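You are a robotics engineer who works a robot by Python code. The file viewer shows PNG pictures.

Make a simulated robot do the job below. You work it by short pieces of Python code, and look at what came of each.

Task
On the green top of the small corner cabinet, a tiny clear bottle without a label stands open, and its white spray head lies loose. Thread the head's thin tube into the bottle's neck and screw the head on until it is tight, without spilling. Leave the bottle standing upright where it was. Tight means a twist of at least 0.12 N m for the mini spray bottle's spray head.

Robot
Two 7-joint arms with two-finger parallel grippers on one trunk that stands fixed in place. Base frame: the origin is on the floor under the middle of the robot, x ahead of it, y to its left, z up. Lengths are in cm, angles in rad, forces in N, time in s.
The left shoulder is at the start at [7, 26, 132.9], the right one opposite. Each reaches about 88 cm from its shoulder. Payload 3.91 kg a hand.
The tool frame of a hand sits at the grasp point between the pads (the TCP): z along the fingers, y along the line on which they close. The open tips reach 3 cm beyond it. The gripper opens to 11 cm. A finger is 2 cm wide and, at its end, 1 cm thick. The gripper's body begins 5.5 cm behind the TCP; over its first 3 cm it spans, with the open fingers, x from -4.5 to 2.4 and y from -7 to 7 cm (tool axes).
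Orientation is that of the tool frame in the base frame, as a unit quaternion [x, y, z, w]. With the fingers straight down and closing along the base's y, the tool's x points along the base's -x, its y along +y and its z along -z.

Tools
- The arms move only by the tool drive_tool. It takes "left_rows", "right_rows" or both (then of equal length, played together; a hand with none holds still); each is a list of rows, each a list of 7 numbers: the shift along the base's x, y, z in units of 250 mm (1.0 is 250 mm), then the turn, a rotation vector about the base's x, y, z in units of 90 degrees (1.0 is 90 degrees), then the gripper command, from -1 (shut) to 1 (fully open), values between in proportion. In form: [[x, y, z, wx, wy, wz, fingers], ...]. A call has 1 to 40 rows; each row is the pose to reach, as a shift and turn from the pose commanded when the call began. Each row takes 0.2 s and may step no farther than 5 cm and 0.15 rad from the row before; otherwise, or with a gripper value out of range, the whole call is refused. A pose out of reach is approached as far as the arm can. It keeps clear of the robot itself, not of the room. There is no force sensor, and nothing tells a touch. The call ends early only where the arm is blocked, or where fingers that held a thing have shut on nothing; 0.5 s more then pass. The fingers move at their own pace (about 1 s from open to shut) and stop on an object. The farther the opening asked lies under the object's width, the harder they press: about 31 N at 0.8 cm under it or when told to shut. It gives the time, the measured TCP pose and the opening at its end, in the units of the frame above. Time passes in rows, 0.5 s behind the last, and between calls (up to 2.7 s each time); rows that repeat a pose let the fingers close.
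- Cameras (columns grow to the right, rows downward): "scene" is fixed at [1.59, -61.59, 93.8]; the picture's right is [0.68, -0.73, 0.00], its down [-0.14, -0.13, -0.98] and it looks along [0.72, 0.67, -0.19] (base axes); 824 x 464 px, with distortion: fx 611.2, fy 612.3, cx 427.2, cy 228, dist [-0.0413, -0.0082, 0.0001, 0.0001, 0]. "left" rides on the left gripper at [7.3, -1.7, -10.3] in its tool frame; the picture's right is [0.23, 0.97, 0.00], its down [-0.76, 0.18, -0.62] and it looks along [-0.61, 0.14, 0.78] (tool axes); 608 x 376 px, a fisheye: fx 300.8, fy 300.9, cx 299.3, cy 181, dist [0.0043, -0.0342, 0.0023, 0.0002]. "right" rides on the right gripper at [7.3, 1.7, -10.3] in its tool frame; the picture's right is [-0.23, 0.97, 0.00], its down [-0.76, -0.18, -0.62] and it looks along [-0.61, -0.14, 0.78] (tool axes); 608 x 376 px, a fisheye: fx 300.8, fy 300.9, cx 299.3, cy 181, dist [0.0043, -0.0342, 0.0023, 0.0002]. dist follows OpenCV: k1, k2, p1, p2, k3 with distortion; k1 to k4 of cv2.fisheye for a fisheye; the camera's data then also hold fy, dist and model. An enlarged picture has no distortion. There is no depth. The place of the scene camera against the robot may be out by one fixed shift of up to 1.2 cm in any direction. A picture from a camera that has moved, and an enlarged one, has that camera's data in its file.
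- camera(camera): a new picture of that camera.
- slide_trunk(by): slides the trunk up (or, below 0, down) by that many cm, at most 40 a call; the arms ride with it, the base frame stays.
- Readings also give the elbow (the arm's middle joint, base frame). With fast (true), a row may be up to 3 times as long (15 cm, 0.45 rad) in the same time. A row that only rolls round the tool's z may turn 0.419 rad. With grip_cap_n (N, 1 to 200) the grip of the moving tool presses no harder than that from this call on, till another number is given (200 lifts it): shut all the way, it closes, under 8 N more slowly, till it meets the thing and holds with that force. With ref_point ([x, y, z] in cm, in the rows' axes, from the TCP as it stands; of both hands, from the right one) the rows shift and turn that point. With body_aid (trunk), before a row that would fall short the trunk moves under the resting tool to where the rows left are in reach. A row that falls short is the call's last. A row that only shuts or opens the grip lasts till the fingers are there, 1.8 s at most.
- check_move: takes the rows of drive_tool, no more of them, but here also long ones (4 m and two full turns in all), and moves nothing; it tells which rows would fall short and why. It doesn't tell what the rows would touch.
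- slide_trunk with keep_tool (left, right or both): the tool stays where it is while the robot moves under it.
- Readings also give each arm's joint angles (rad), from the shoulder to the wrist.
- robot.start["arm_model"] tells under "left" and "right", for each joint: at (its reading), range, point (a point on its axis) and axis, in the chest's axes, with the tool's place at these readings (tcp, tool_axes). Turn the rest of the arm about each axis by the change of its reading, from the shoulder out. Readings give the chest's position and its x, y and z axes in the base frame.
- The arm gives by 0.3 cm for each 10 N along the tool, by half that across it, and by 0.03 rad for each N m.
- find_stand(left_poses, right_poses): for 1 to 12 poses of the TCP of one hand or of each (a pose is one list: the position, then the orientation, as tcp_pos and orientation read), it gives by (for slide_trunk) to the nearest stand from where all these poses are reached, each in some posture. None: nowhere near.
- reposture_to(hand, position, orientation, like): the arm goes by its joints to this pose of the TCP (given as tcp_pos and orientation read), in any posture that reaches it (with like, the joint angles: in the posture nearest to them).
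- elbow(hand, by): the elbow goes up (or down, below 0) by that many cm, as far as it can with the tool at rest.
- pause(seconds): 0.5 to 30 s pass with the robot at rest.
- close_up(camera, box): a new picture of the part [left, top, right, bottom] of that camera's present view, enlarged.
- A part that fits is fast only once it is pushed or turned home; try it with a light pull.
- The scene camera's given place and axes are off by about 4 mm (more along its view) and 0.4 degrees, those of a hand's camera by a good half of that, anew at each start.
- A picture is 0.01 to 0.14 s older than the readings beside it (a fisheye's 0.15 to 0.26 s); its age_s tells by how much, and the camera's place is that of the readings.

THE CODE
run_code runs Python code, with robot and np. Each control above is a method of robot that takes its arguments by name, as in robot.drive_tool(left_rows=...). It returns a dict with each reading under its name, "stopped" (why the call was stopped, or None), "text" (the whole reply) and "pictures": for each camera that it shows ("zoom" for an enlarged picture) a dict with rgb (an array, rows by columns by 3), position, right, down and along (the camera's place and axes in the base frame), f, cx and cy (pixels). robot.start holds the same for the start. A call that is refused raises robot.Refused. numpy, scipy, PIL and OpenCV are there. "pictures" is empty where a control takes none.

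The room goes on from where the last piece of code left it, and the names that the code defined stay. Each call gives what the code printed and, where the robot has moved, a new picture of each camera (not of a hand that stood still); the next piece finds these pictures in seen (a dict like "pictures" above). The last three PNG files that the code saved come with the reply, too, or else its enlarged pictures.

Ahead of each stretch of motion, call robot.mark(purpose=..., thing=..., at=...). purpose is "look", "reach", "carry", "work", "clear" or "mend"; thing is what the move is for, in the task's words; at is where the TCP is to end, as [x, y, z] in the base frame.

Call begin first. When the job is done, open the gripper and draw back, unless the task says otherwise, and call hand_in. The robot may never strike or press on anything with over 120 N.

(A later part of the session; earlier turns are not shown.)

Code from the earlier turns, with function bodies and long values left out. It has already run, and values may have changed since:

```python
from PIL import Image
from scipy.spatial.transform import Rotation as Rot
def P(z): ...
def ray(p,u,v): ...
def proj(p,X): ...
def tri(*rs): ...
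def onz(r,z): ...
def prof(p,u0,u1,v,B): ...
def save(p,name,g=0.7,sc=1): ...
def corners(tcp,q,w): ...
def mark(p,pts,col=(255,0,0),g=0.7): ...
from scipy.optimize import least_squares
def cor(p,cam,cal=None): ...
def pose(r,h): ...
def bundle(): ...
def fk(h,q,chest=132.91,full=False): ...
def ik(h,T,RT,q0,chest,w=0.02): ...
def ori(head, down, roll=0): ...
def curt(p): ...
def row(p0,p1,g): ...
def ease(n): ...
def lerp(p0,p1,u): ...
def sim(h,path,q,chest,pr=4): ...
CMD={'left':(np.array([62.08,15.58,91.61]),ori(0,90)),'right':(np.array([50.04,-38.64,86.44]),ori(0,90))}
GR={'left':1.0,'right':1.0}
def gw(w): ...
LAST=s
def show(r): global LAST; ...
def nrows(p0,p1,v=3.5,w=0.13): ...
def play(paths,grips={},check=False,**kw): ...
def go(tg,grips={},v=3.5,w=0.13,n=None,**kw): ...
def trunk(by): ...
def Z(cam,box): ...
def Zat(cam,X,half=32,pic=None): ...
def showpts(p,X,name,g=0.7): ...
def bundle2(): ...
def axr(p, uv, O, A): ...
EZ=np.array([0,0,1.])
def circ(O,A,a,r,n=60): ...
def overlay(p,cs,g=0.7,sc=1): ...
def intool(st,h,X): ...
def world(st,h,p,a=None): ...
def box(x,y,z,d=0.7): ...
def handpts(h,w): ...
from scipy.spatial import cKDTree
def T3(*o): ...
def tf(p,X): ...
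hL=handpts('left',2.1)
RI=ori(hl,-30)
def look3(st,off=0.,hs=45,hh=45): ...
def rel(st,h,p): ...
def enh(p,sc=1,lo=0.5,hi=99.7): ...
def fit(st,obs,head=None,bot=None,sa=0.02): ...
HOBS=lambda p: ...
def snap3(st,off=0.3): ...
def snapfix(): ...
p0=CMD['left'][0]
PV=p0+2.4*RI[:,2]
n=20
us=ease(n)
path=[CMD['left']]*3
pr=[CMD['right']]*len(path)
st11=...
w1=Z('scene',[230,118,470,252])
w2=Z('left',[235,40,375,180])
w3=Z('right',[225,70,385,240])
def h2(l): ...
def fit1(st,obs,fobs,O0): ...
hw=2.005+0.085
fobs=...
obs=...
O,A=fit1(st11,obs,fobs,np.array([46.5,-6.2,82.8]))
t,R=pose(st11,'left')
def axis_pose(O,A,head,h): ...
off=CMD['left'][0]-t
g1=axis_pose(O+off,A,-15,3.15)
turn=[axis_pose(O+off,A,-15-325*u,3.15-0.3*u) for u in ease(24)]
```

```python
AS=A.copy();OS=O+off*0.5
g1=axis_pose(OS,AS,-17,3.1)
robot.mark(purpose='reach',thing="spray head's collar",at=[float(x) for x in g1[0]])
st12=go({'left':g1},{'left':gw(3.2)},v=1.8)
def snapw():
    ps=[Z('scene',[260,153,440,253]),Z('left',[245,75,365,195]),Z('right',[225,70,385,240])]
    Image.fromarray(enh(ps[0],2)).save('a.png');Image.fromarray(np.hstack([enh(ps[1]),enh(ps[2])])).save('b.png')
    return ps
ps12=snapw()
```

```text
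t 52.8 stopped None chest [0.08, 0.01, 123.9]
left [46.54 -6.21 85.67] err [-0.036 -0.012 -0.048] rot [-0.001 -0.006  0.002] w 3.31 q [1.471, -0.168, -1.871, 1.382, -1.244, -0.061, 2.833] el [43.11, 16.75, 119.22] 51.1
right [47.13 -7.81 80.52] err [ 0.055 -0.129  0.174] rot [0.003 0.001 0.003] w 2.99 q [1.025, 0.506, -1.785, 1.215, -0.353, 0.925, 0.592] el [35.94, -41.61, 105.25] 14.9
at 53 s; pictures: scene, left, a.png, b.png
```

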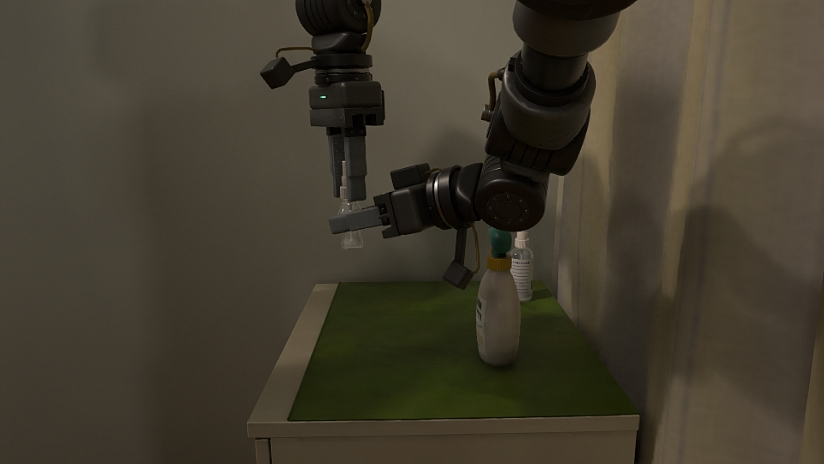

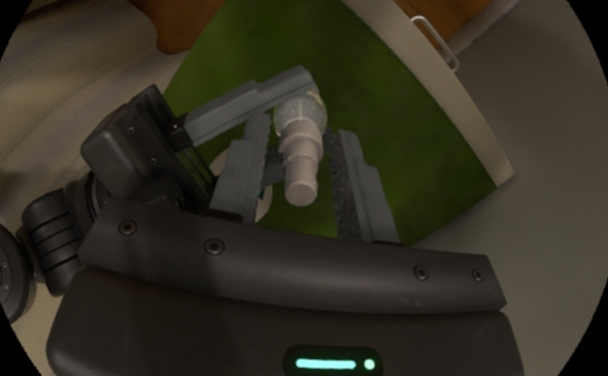

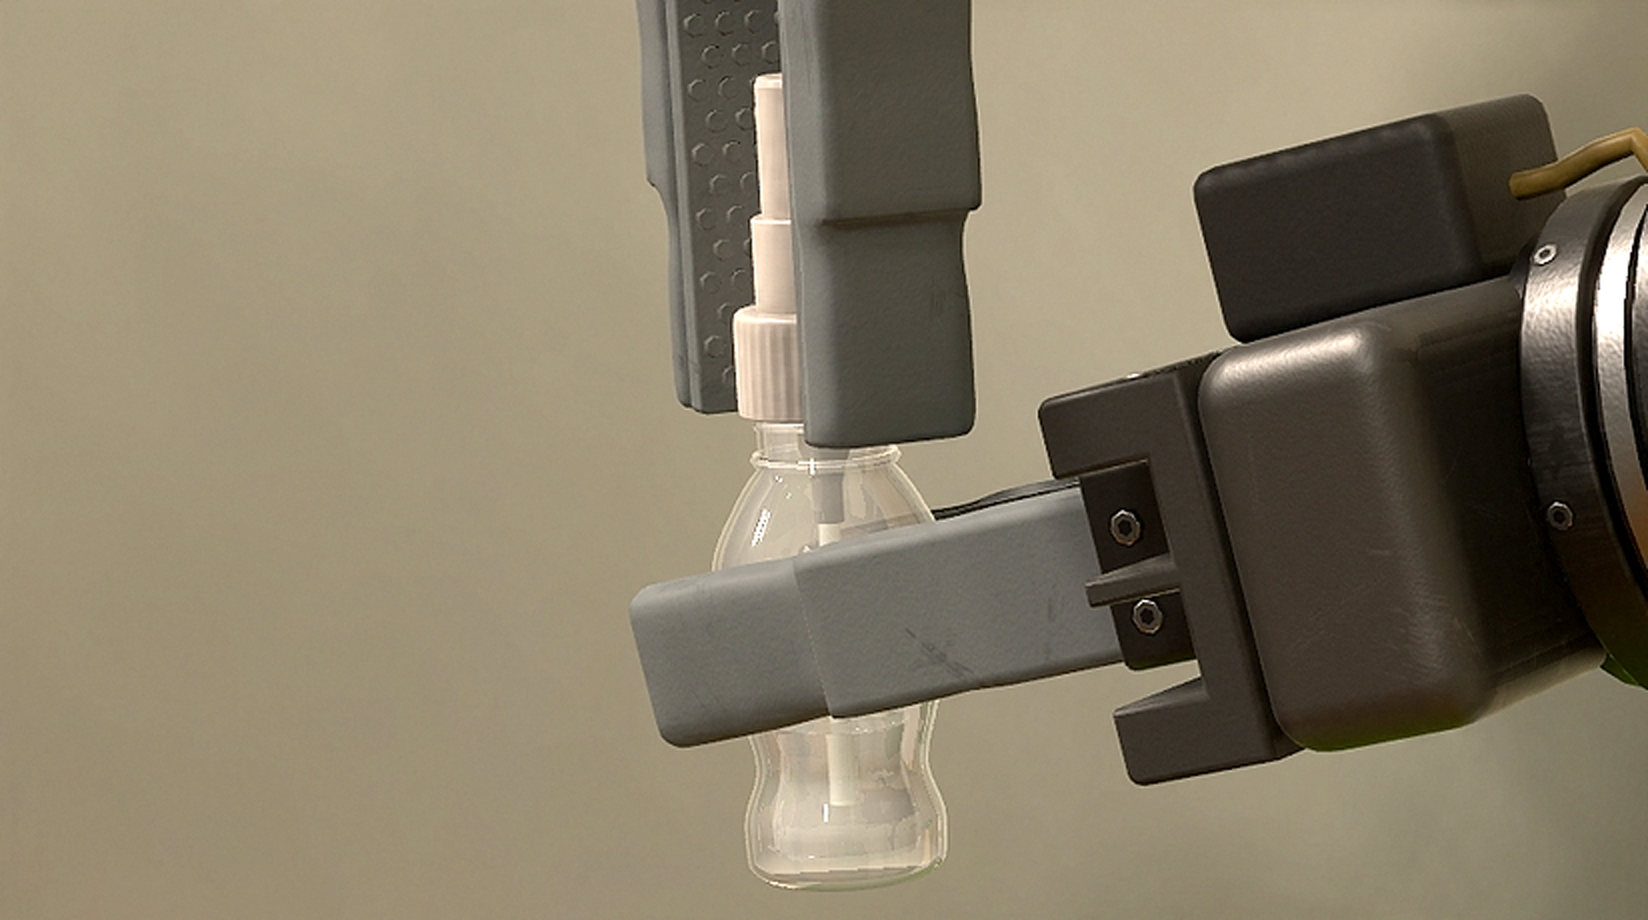

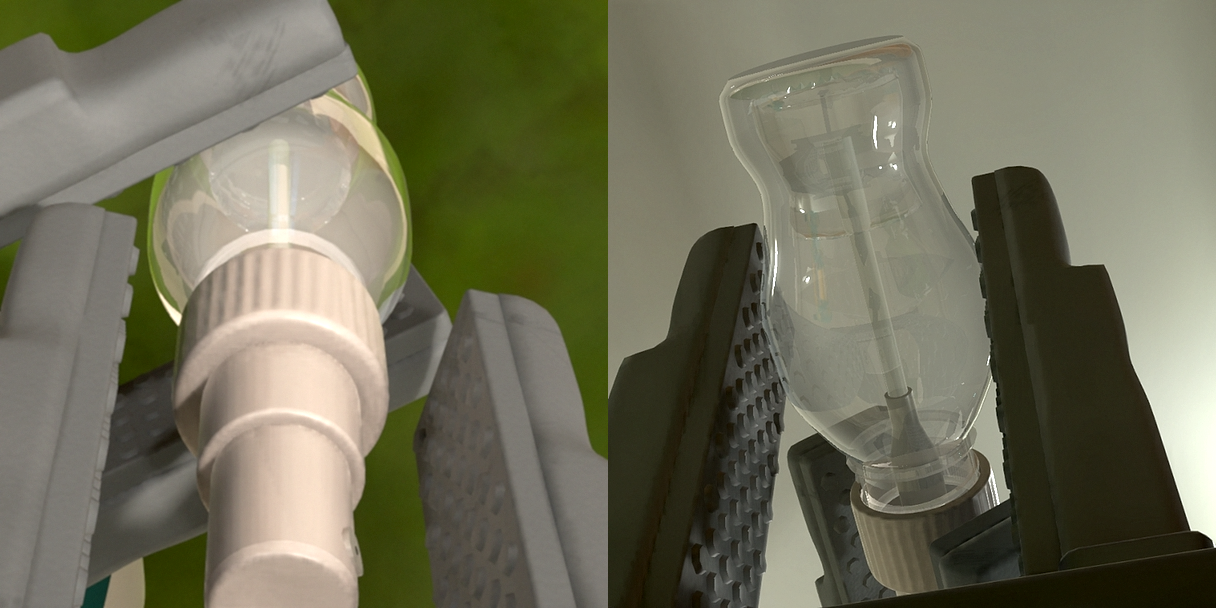

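```python
a,b,c=ps12;hw=3.31/2+0.085
fobs=[(b,(1,-hw,3),(137,218)),(b,(1,hw,3),(468,289)),(b,(-1,hw,3),(413,438))]+[(a,X,uv) for X,uv in zip([(1,hw,3),(1,-hw,3)],h2([(700,414),(805,444)]))]
obs=[(b,'ring',(1.28,1.08),[(173,385),(388,392),(280,311),(380,435),(183,432)]),(b,'ring',(0,1.08),[(280,247),(220,264),(340,266)]),(b,'sil',0,[(281,590),(280,235)]),
(a,'pt',-1.47,h2([(828,522)])),(a,'pt',-5.27,h2([(843,805)])),(a,'sil',0,h2([(848,842)])),(a,'sil',1.08,h2([(735,365)])),(a,'sil',0.64,h2([(754,100)])),
(c,'pt',-1.47,[(290,393.5)]),(c,'sil',0,[(216,84),(237,177)])]
O,A=fit1(st12,obs,fobs,np.array([46.5,-6.2,82.8]))
def twist_rows(angs,dzs,gs,shift=None):
    return [[float(x) for x in list((AS*dz+(0 if shift is None else shift[i]))/25)+list(AS*an/90)+[g]] for i,(an,dz,g) in enumerate(zip(angs,dzs,gs))]
def run_rows(rows,**kw):
    r=robot.drive_tool(left_rows=rows,**kw);l=np.array(rows[-1])
    CMD['left']=(CMD['left'][0]+l[:3]*25,Rot.from_rotvec(l[3:6]*np.pi/2).as_matrix()@CMD['left'][1]);GR['left']=l[6]
    show(r)
    if r['stopped']: print(r['text'])
    return r
us=ease(20);print(robot.check_move(left_rows=twist_rows(-320*us,0.2-0.3*us,[gw(2.1)]*20))['text'])
```

```text
cost 7.9 max 2.0 {'scene': array([ 0.194, -0.165,  0.061]), 'left': array([-0.014, -0.138,  0.31 ]), 'right': array([ 0.08 , -0.026,  0.1  ])}
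collar [46.559 -6.327 82.795] [-0.01   0.028  1.   ] sd [0.029 0.023 0.035 0.003 0.003] in tool [ 0.021 -0.041  2.877] [-0.008  0.001 -1.   ]
every row is in reach
at 56 s; pictures: scene
```

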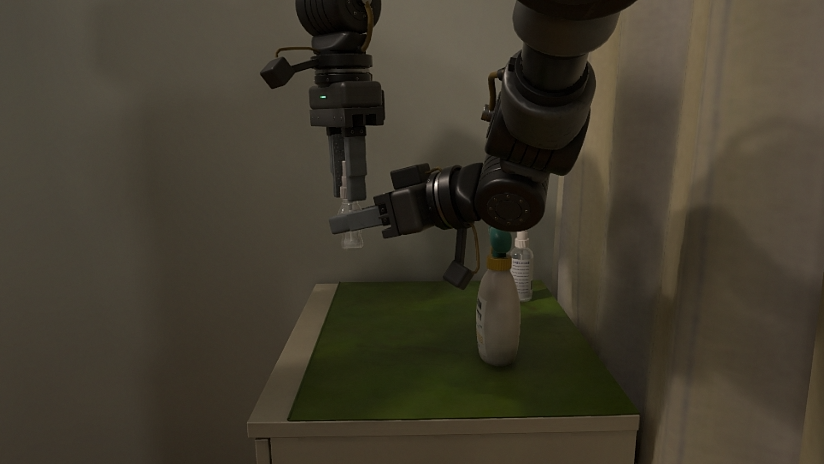

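```python
robot.mark(purpose='work',thing='spray head, screwed on',at=[float(x) for x in CMD['left'][0]-AS*0.1])
us=ease(22)
rows=twist_rows([0]*4+list(-320*us),[0.2]*4+list(0.2-0.3*us),[-1]*26,shift=[np.array([0,-0.03,0])]*26)
st13=run_rows(rows,grip_cap_n=9)
ps13=snapw()
```

```text
t 61.9 stopped None chest [-0.03, 0.0, 124.28]
left [46.65 -6.14 85.65] err [0.073 0.091 0.032] rot [0.001 0.005 0.003] w 2.1 q [1.632, -0.244, -2.162, 1.433, -0.948, 0.126, -2.604] el [42.81, 14.7, 124.88] 49.8
right [47.15 -7.85 80.54] err [ 0.075 -0.169  0.194] rot [ 0.002 -0.001  0.002] w 2.99 q [1.031, 0.501, -1.824, 1.206, -0.298, 0.934, 0.623] el [36.11, -41.48, 105.75] 14.9
at 62 s; pictures: scene, left, a.png, b.png
```

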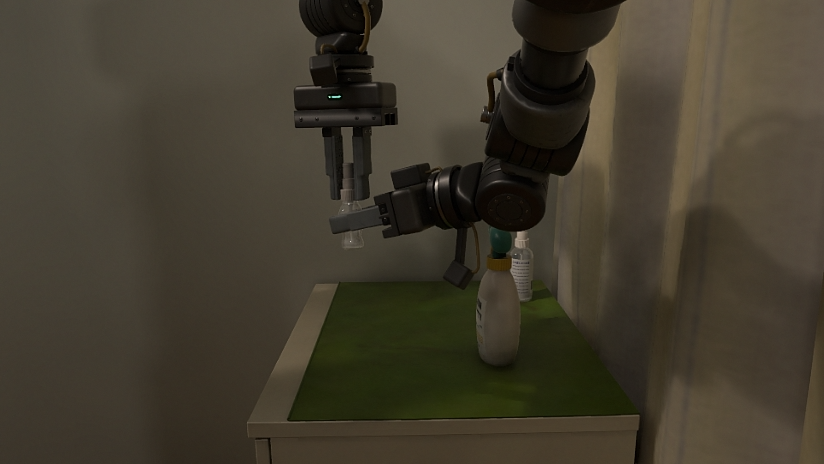

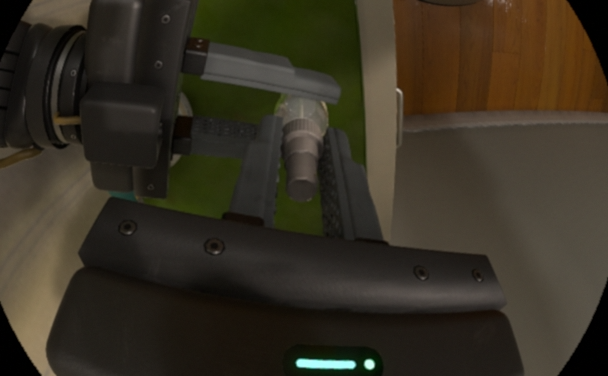

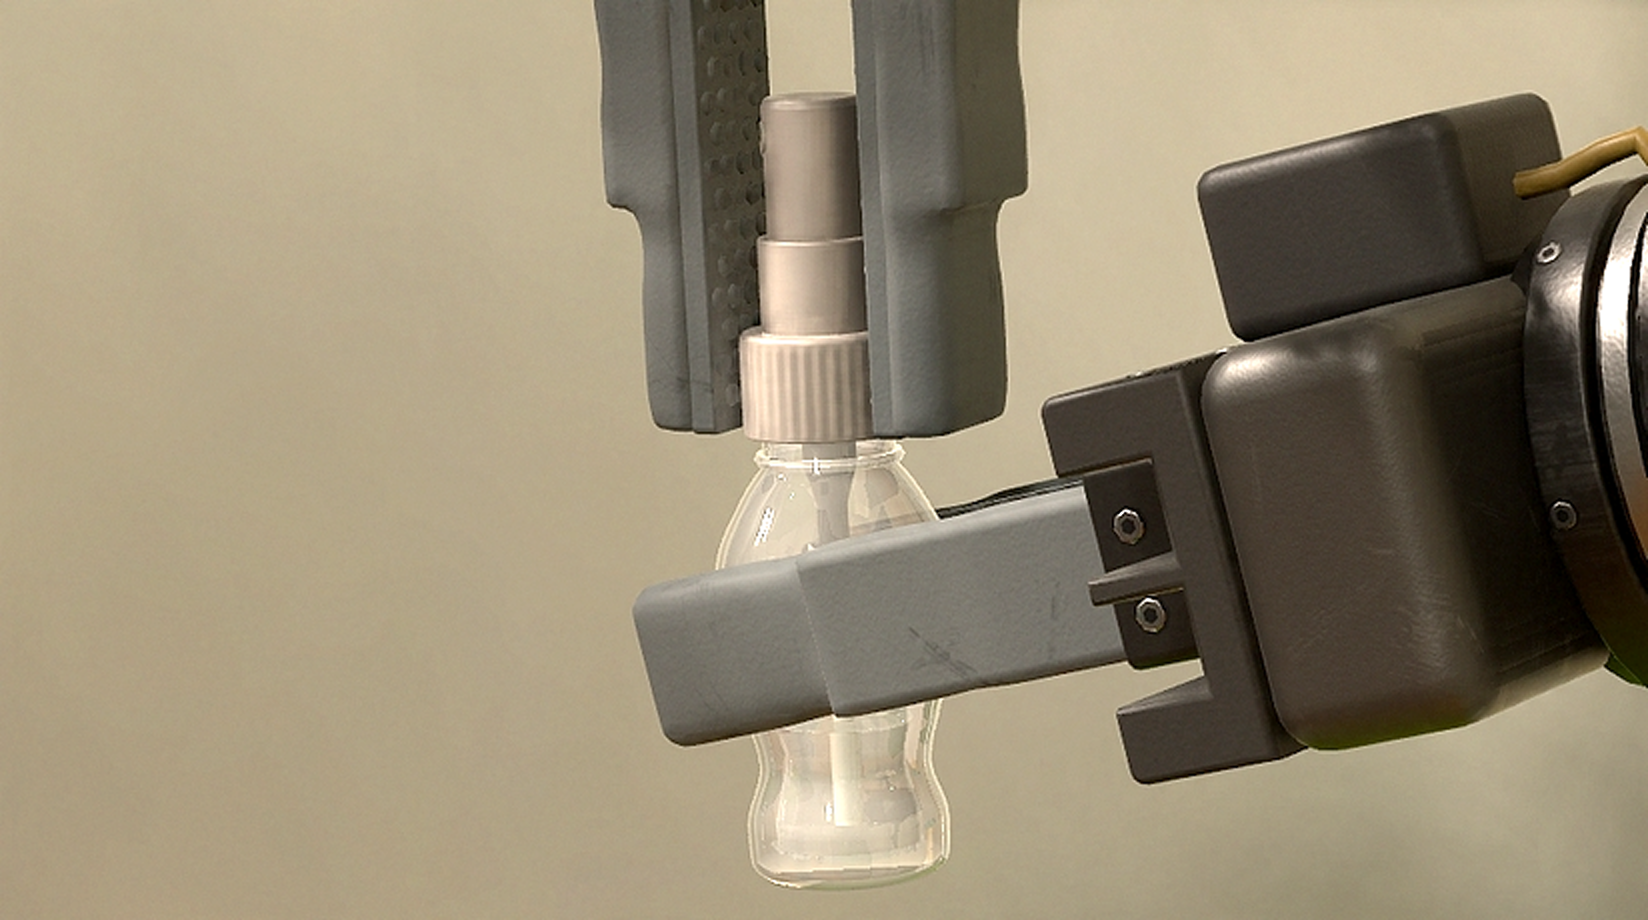

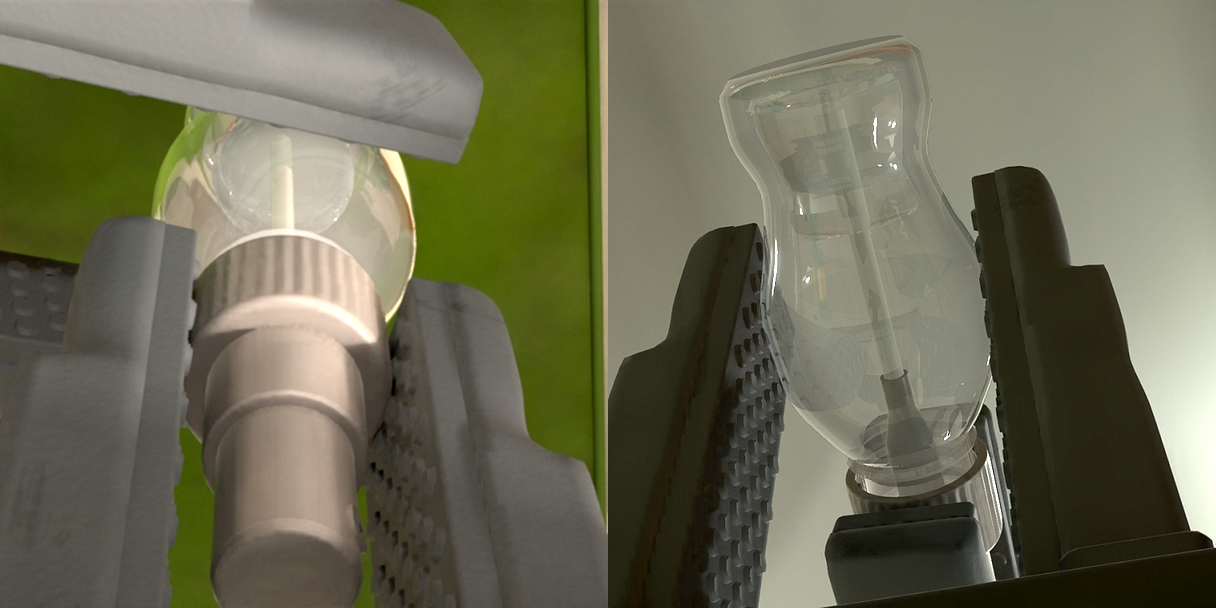

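```python
robot.mark(purpose='work',thing='spray head, screwed on',at=[float(x) for x in CMD['left'][0]])
us=ease(18)
rows=twist_rows([0]*3+list(320*us),[0]*21,[gw(3.2)]*21)
st14=run_rows(rows)
ps14=snapw()
nz14=Z('left',[262,125,347,210]);Image.fromarray(enh(nz14)).save('c.png')
```

```text
t 67.4 stopped None chest [-0.02, 0.02, 124.24]
left [46.5  -6.2  85.59] err [-0.077  0.031 -0.028] rot [ 0.001 -0.004 -0.   ] w 3.2 q [1.422, -0.161, -1.805, 1.354, -1.307, -0.113, 2.791] el [43.63, 16.88, 118.12] 50.8
right [47.14 -7.82 80.52] err [ 0.065 -0.139  0.174] rot [ 0.002 -0.001  0.002] w 2.99 q [1.033, 0.501, -1.824, 1.208, -0.3, 0.934, 0.621] el [36.17, -41.78, 105.82] 14.6
at 69 s; pictures: scene, left, a.png, b.png, c.png
```

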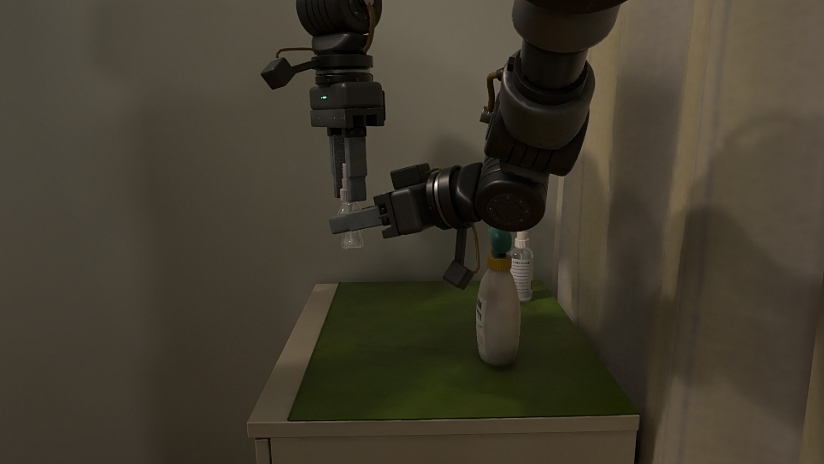

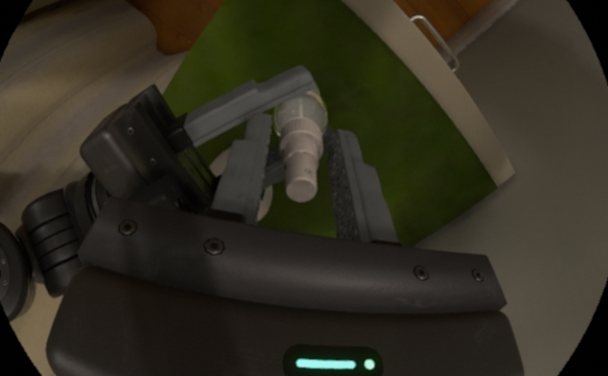

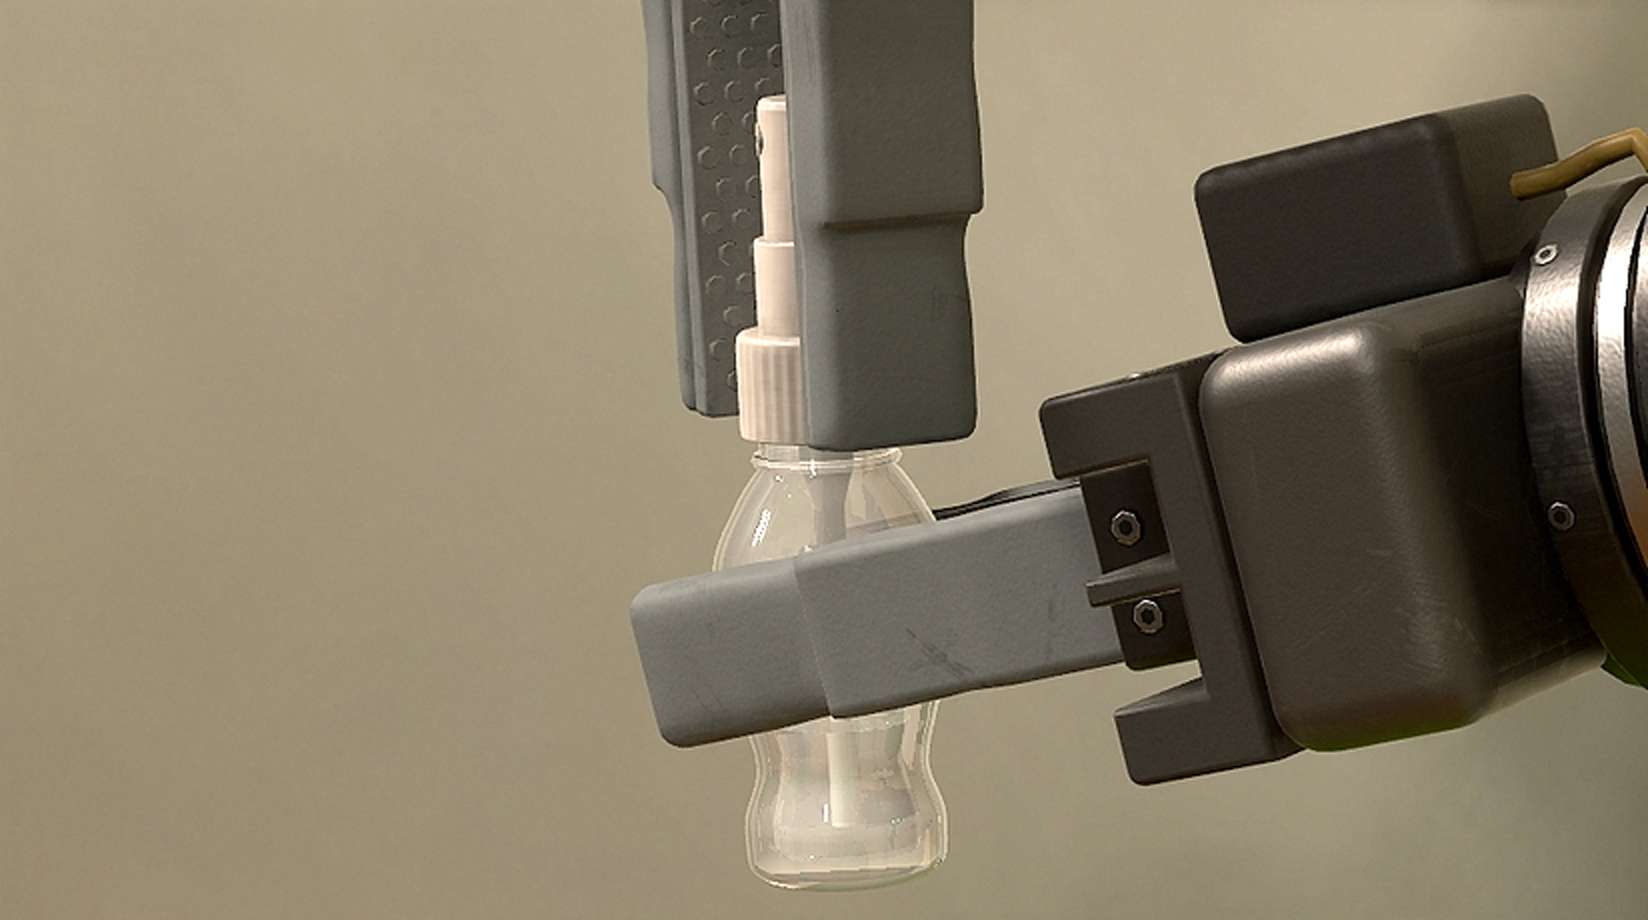

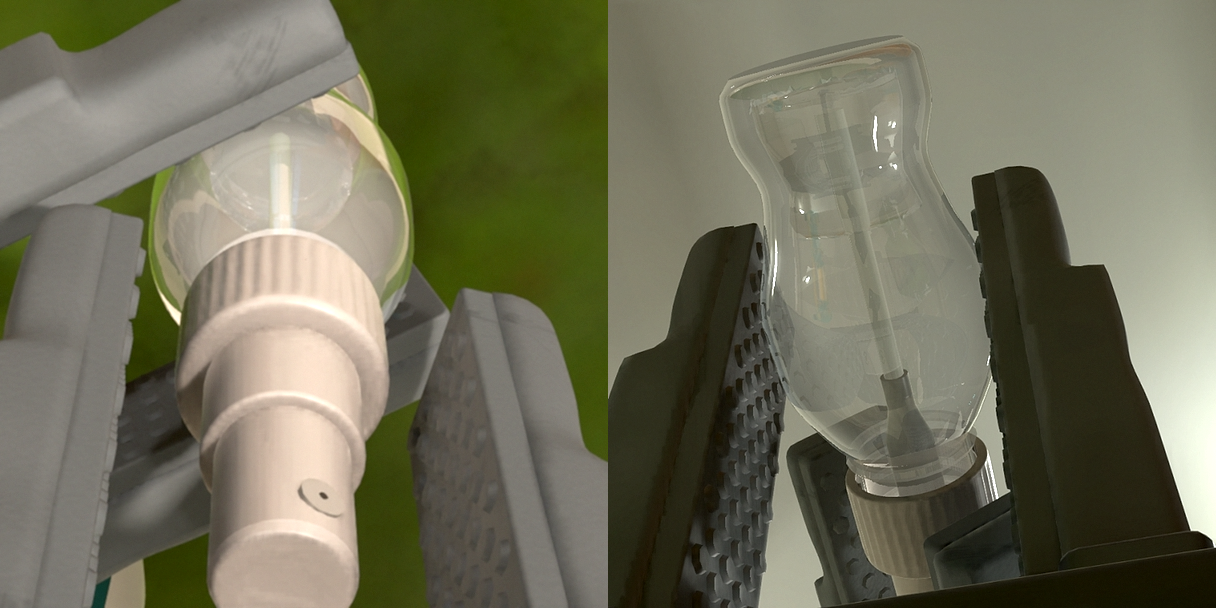

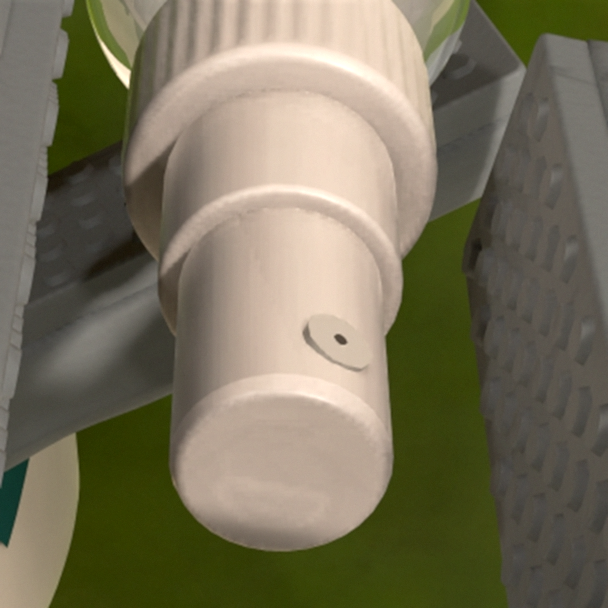

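```python
robot.mark(purpose='work',thing='spray head, screwed on',at=[float(x) for x in CMD['left'][0]-AS*0.17])
us=ease(16)
rows=twist_rows([0]*4+list(-200*us),[0]*4+list(-0.17*us),[-1]*20)
st15=run_rows(rows,grip_cap_n=9)
ps15=snapw()
nz15=Z('left',[262,125,347,210]);Image.fromarray(enh(nz15)).save('c.png')
```

```text
t 74.9 stopped None chest [-0.01, 0.03, 124.27]
left [46.58 -6.22 85.44] err [ 0.001  0.016 -0.008] rot [-0.001  0.001  0.   ] w 2.02 q [1.609, -0.234, -2.131, 1.426, -0.984, 0.099, -0.531] el [43.39, 14.88, 123.92] 49.6
right [47.12 -7.93 80.46] err [ 0.045 -0.249  0.114] rot [ 0.002  0.001 -0.004] w 2.99 q [1.035, 0.501, -1.833, 1.208, -0.284, 0.934, 0.632] el [36.28, -41.55, 105.69] 14.7
at 77 s; pictures: scene, left, a.png, b.png, c.png
```

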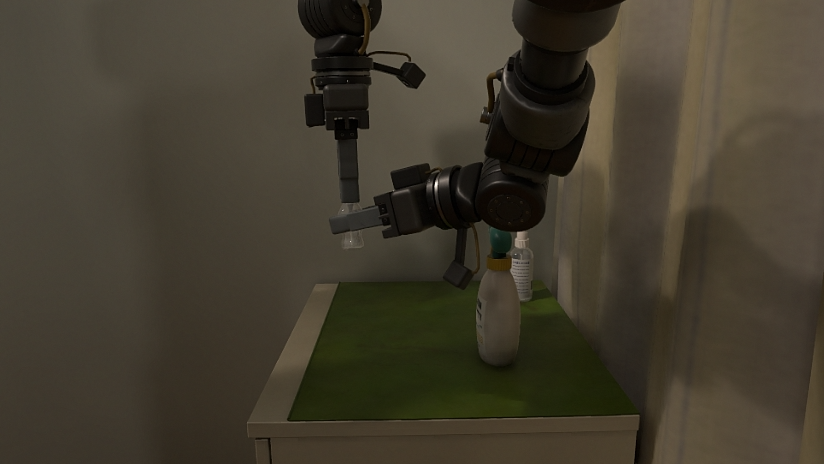

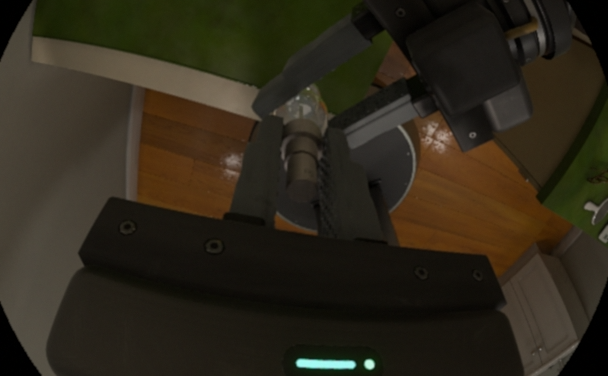

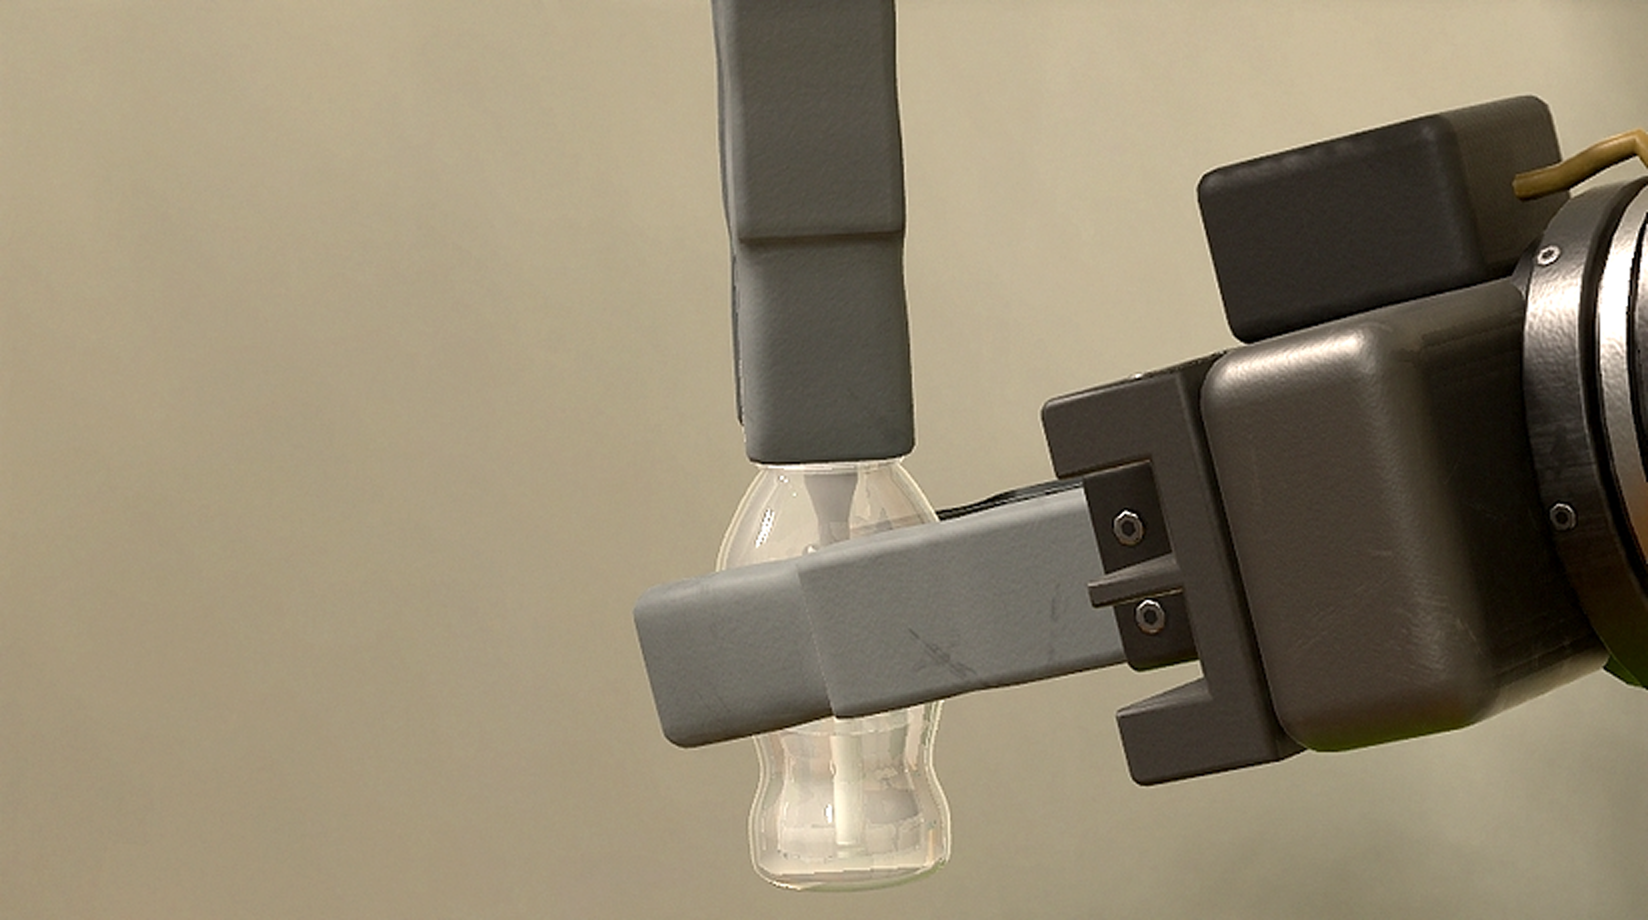

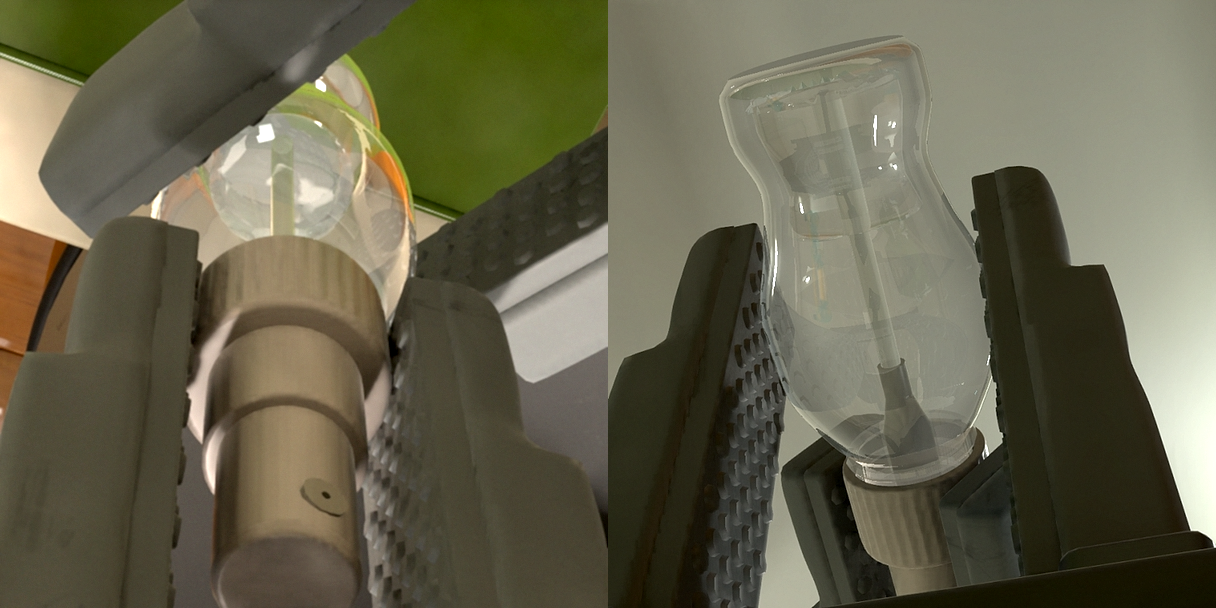

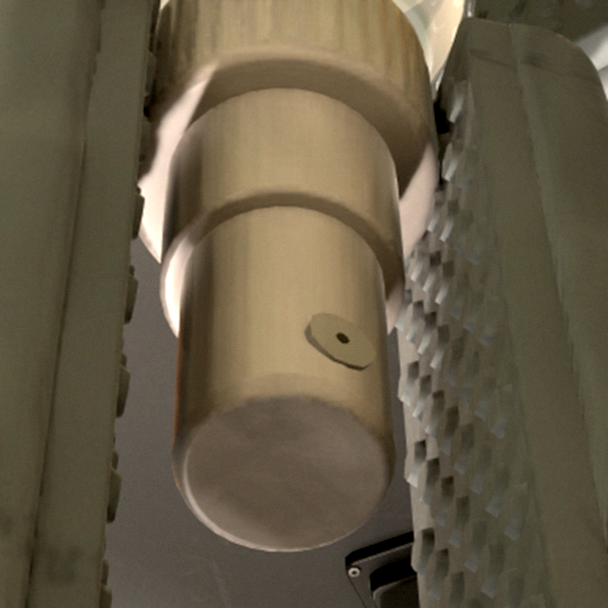

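```python
def bg(): return [Z('right',[10,0,130,110]),Z('right',[490,40,608,200]),Z('right',[275,178,345,248])]
bg15=bg()
robot.mark(purpose='work',thing='spray head, screwed on',at=[float(x) for x in CMD['left'][0]-AS*0.05])
us=ease(10)
st16=run_rows(twist_rows(-60*us,-0.05*us,[-1]*10))
ps16=snapw();bg16=bg()
nz16=Z('left',[262,125,347,210]);Image.fromarray(np.hstack([enh(nz16),enh(bg15[2]),enh(bg16[2])])).save('c.png')
```

```text
t 82.3 stopped None chest [0.09, -0.05, 124.29]
left [46.6  -6.26 85.44] err [ 0.02  -0.023  0.042] rot [0.001 0.004 0.003] w 2.08 q [1.606, -0.236, -2.128, 1.421, -0.991, 0.099, -1.58] el [42.98, 14.66, 123.77] 49.7
right [47.1  -7.89 80.49] err [ 0.025 -0.209  0.144] rot [ 0.001 -0.    -0.003] w 2.99 q [1.033, 0.501, -1.829, 1.21, -0.291, 0.932, 0.628] el [36.45, -41.71, 105.85] 14.5
at 85 s; pictures: scene, left, a.png, b.png, c.png
```

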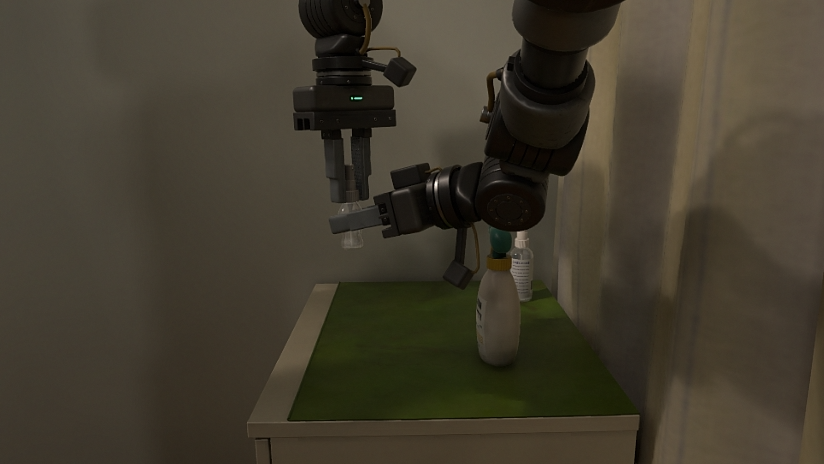

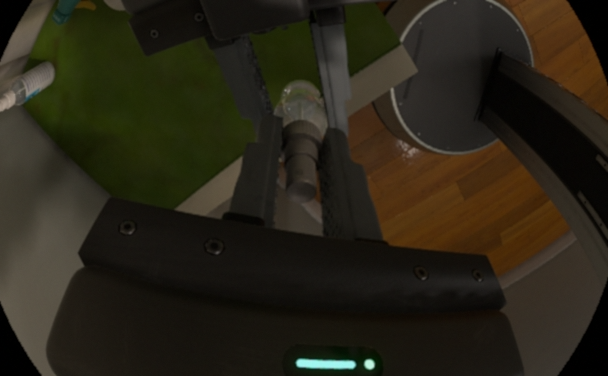

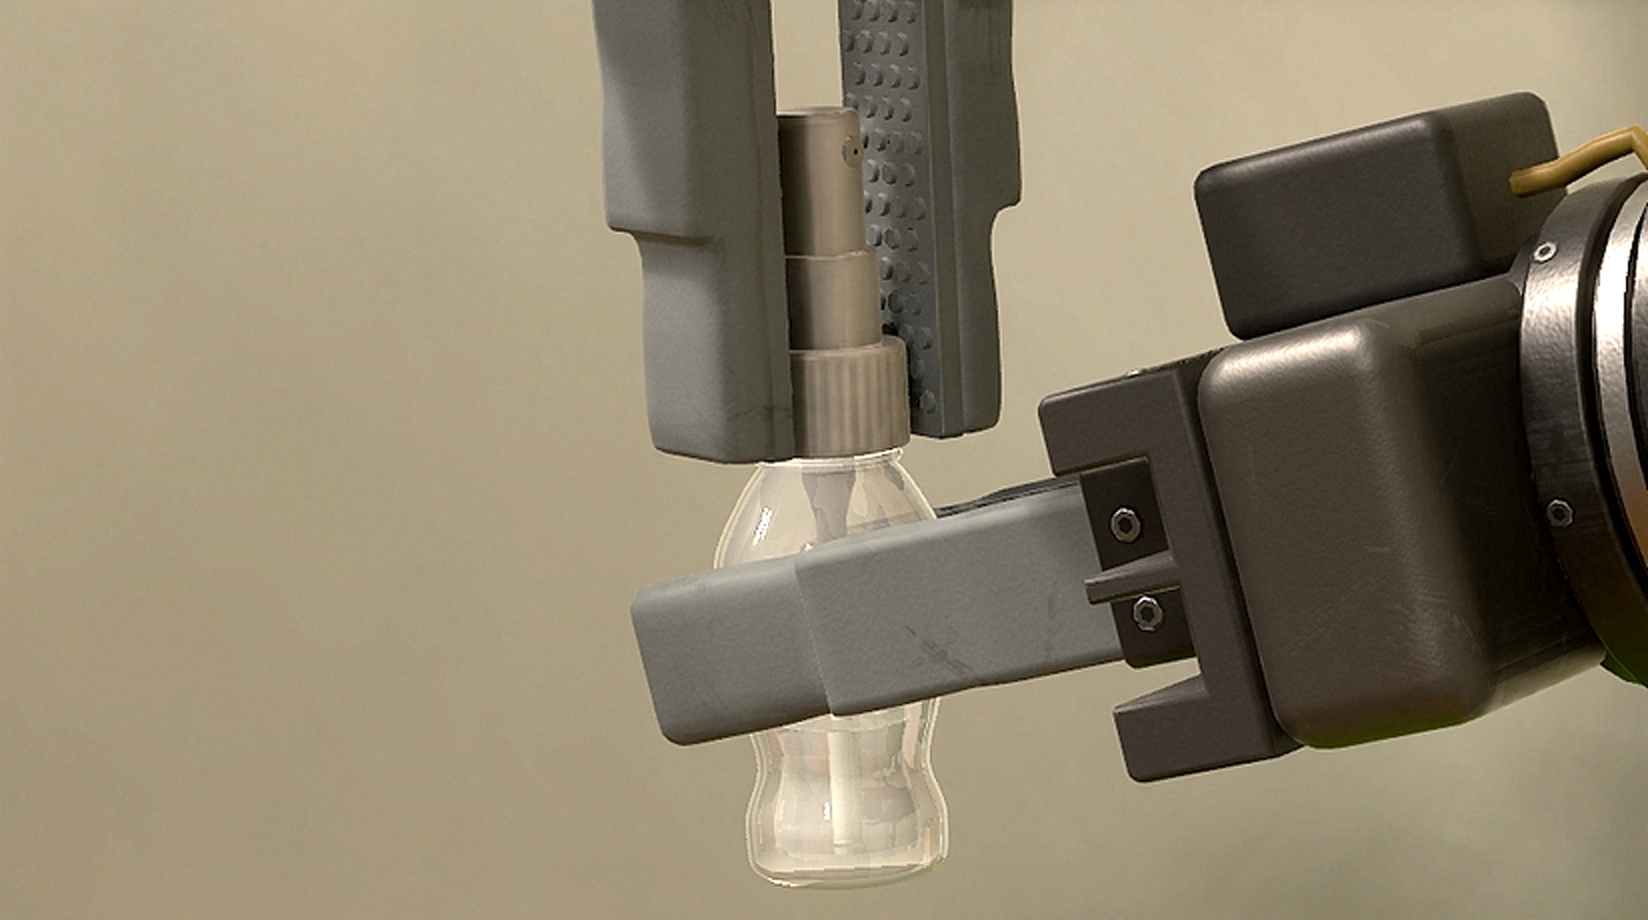

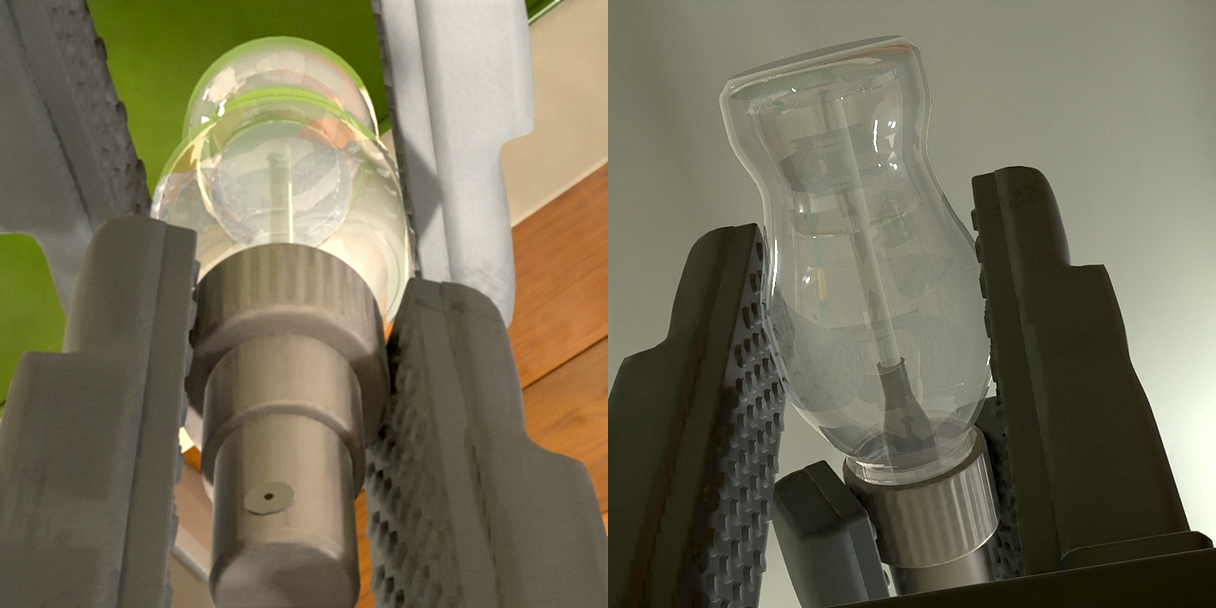

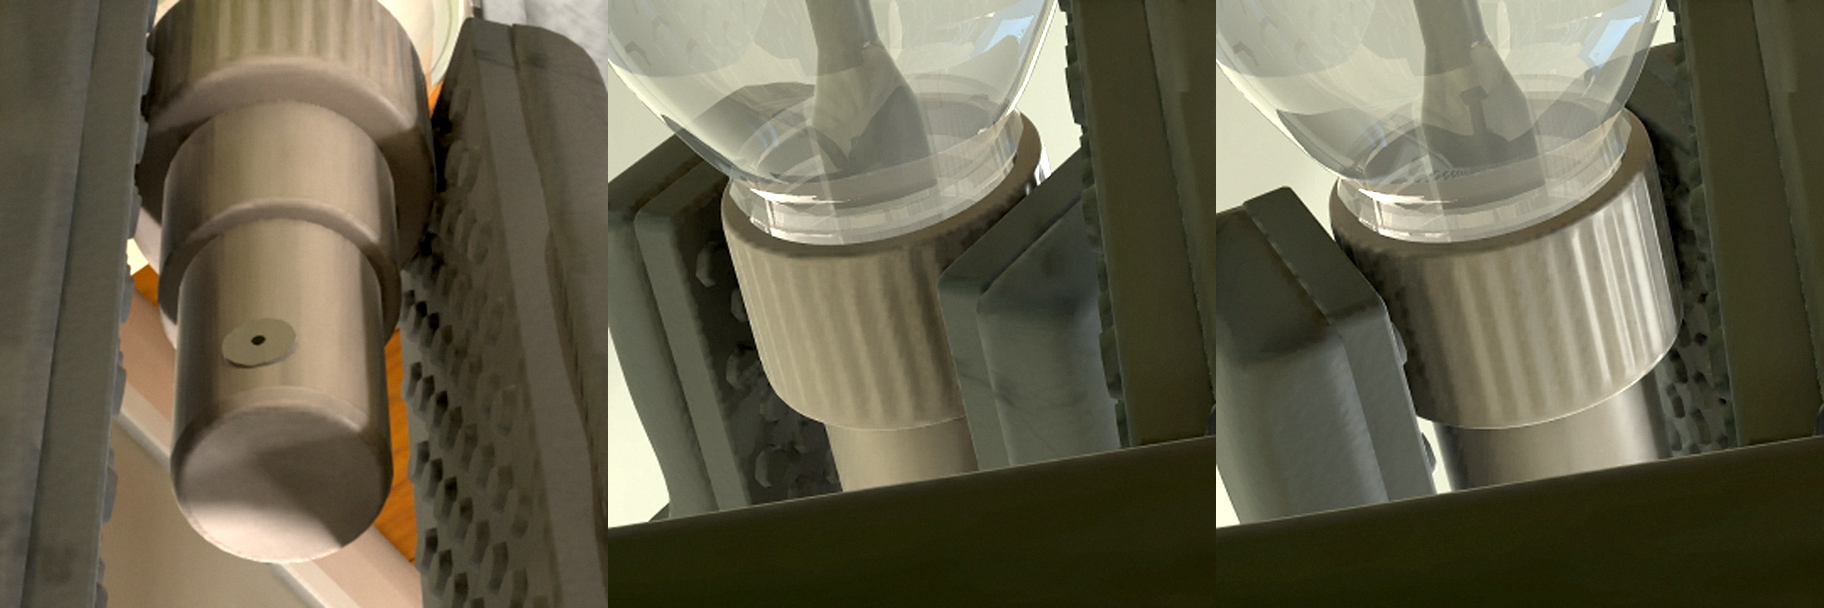

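```python
robot.mark(purpose='work',thing='spray head, tightened',at=[float(x) for x in CMD['left'][0]])
us=ease(7)
st17=run_rows(twist_rows([0]*2+list(-30*us),[0]*9,[-1]*9),grip_cap_n=18)
ps17=snapw();bg17=bg()
nz17=Z('left',[262,125,347,210]);Image.fromarray(np.hstack([enh(nz17),enh(bg16[2]),enh(bg17[2])])).save('c.png')
def lbg(): return [Z('left',[380,10,500,130]),Z('left',[90,60,210,180]),Z('left',[420,130,540,250])]
lb17=lbg()
```

```text
t 87.0 stopped None chest [0.1, 0.02, 124.34]
left [46.61 -6.2  85.41] err [0.03  0.037 0.012] rot [0.003 0.    0.013] w 2.0 q [1.597, -0.23, -2.114, 1.419, -1.007, 0.089, -2.103] el [43.28, 14.65, 123.77] 49.5
right [47.09 -7.92 80.47] err [ 0.015 -0.239  0.124] rot [0.001 0.    0.001] w 2.99 q [1.033, 0.499, -1.827, 1.204, -0.297, 0.937, 0.621] el [36.55, -41.37, 105.82] 14.6
at 90 s; pictures: scene, left, a.png, b.png, c.png
```

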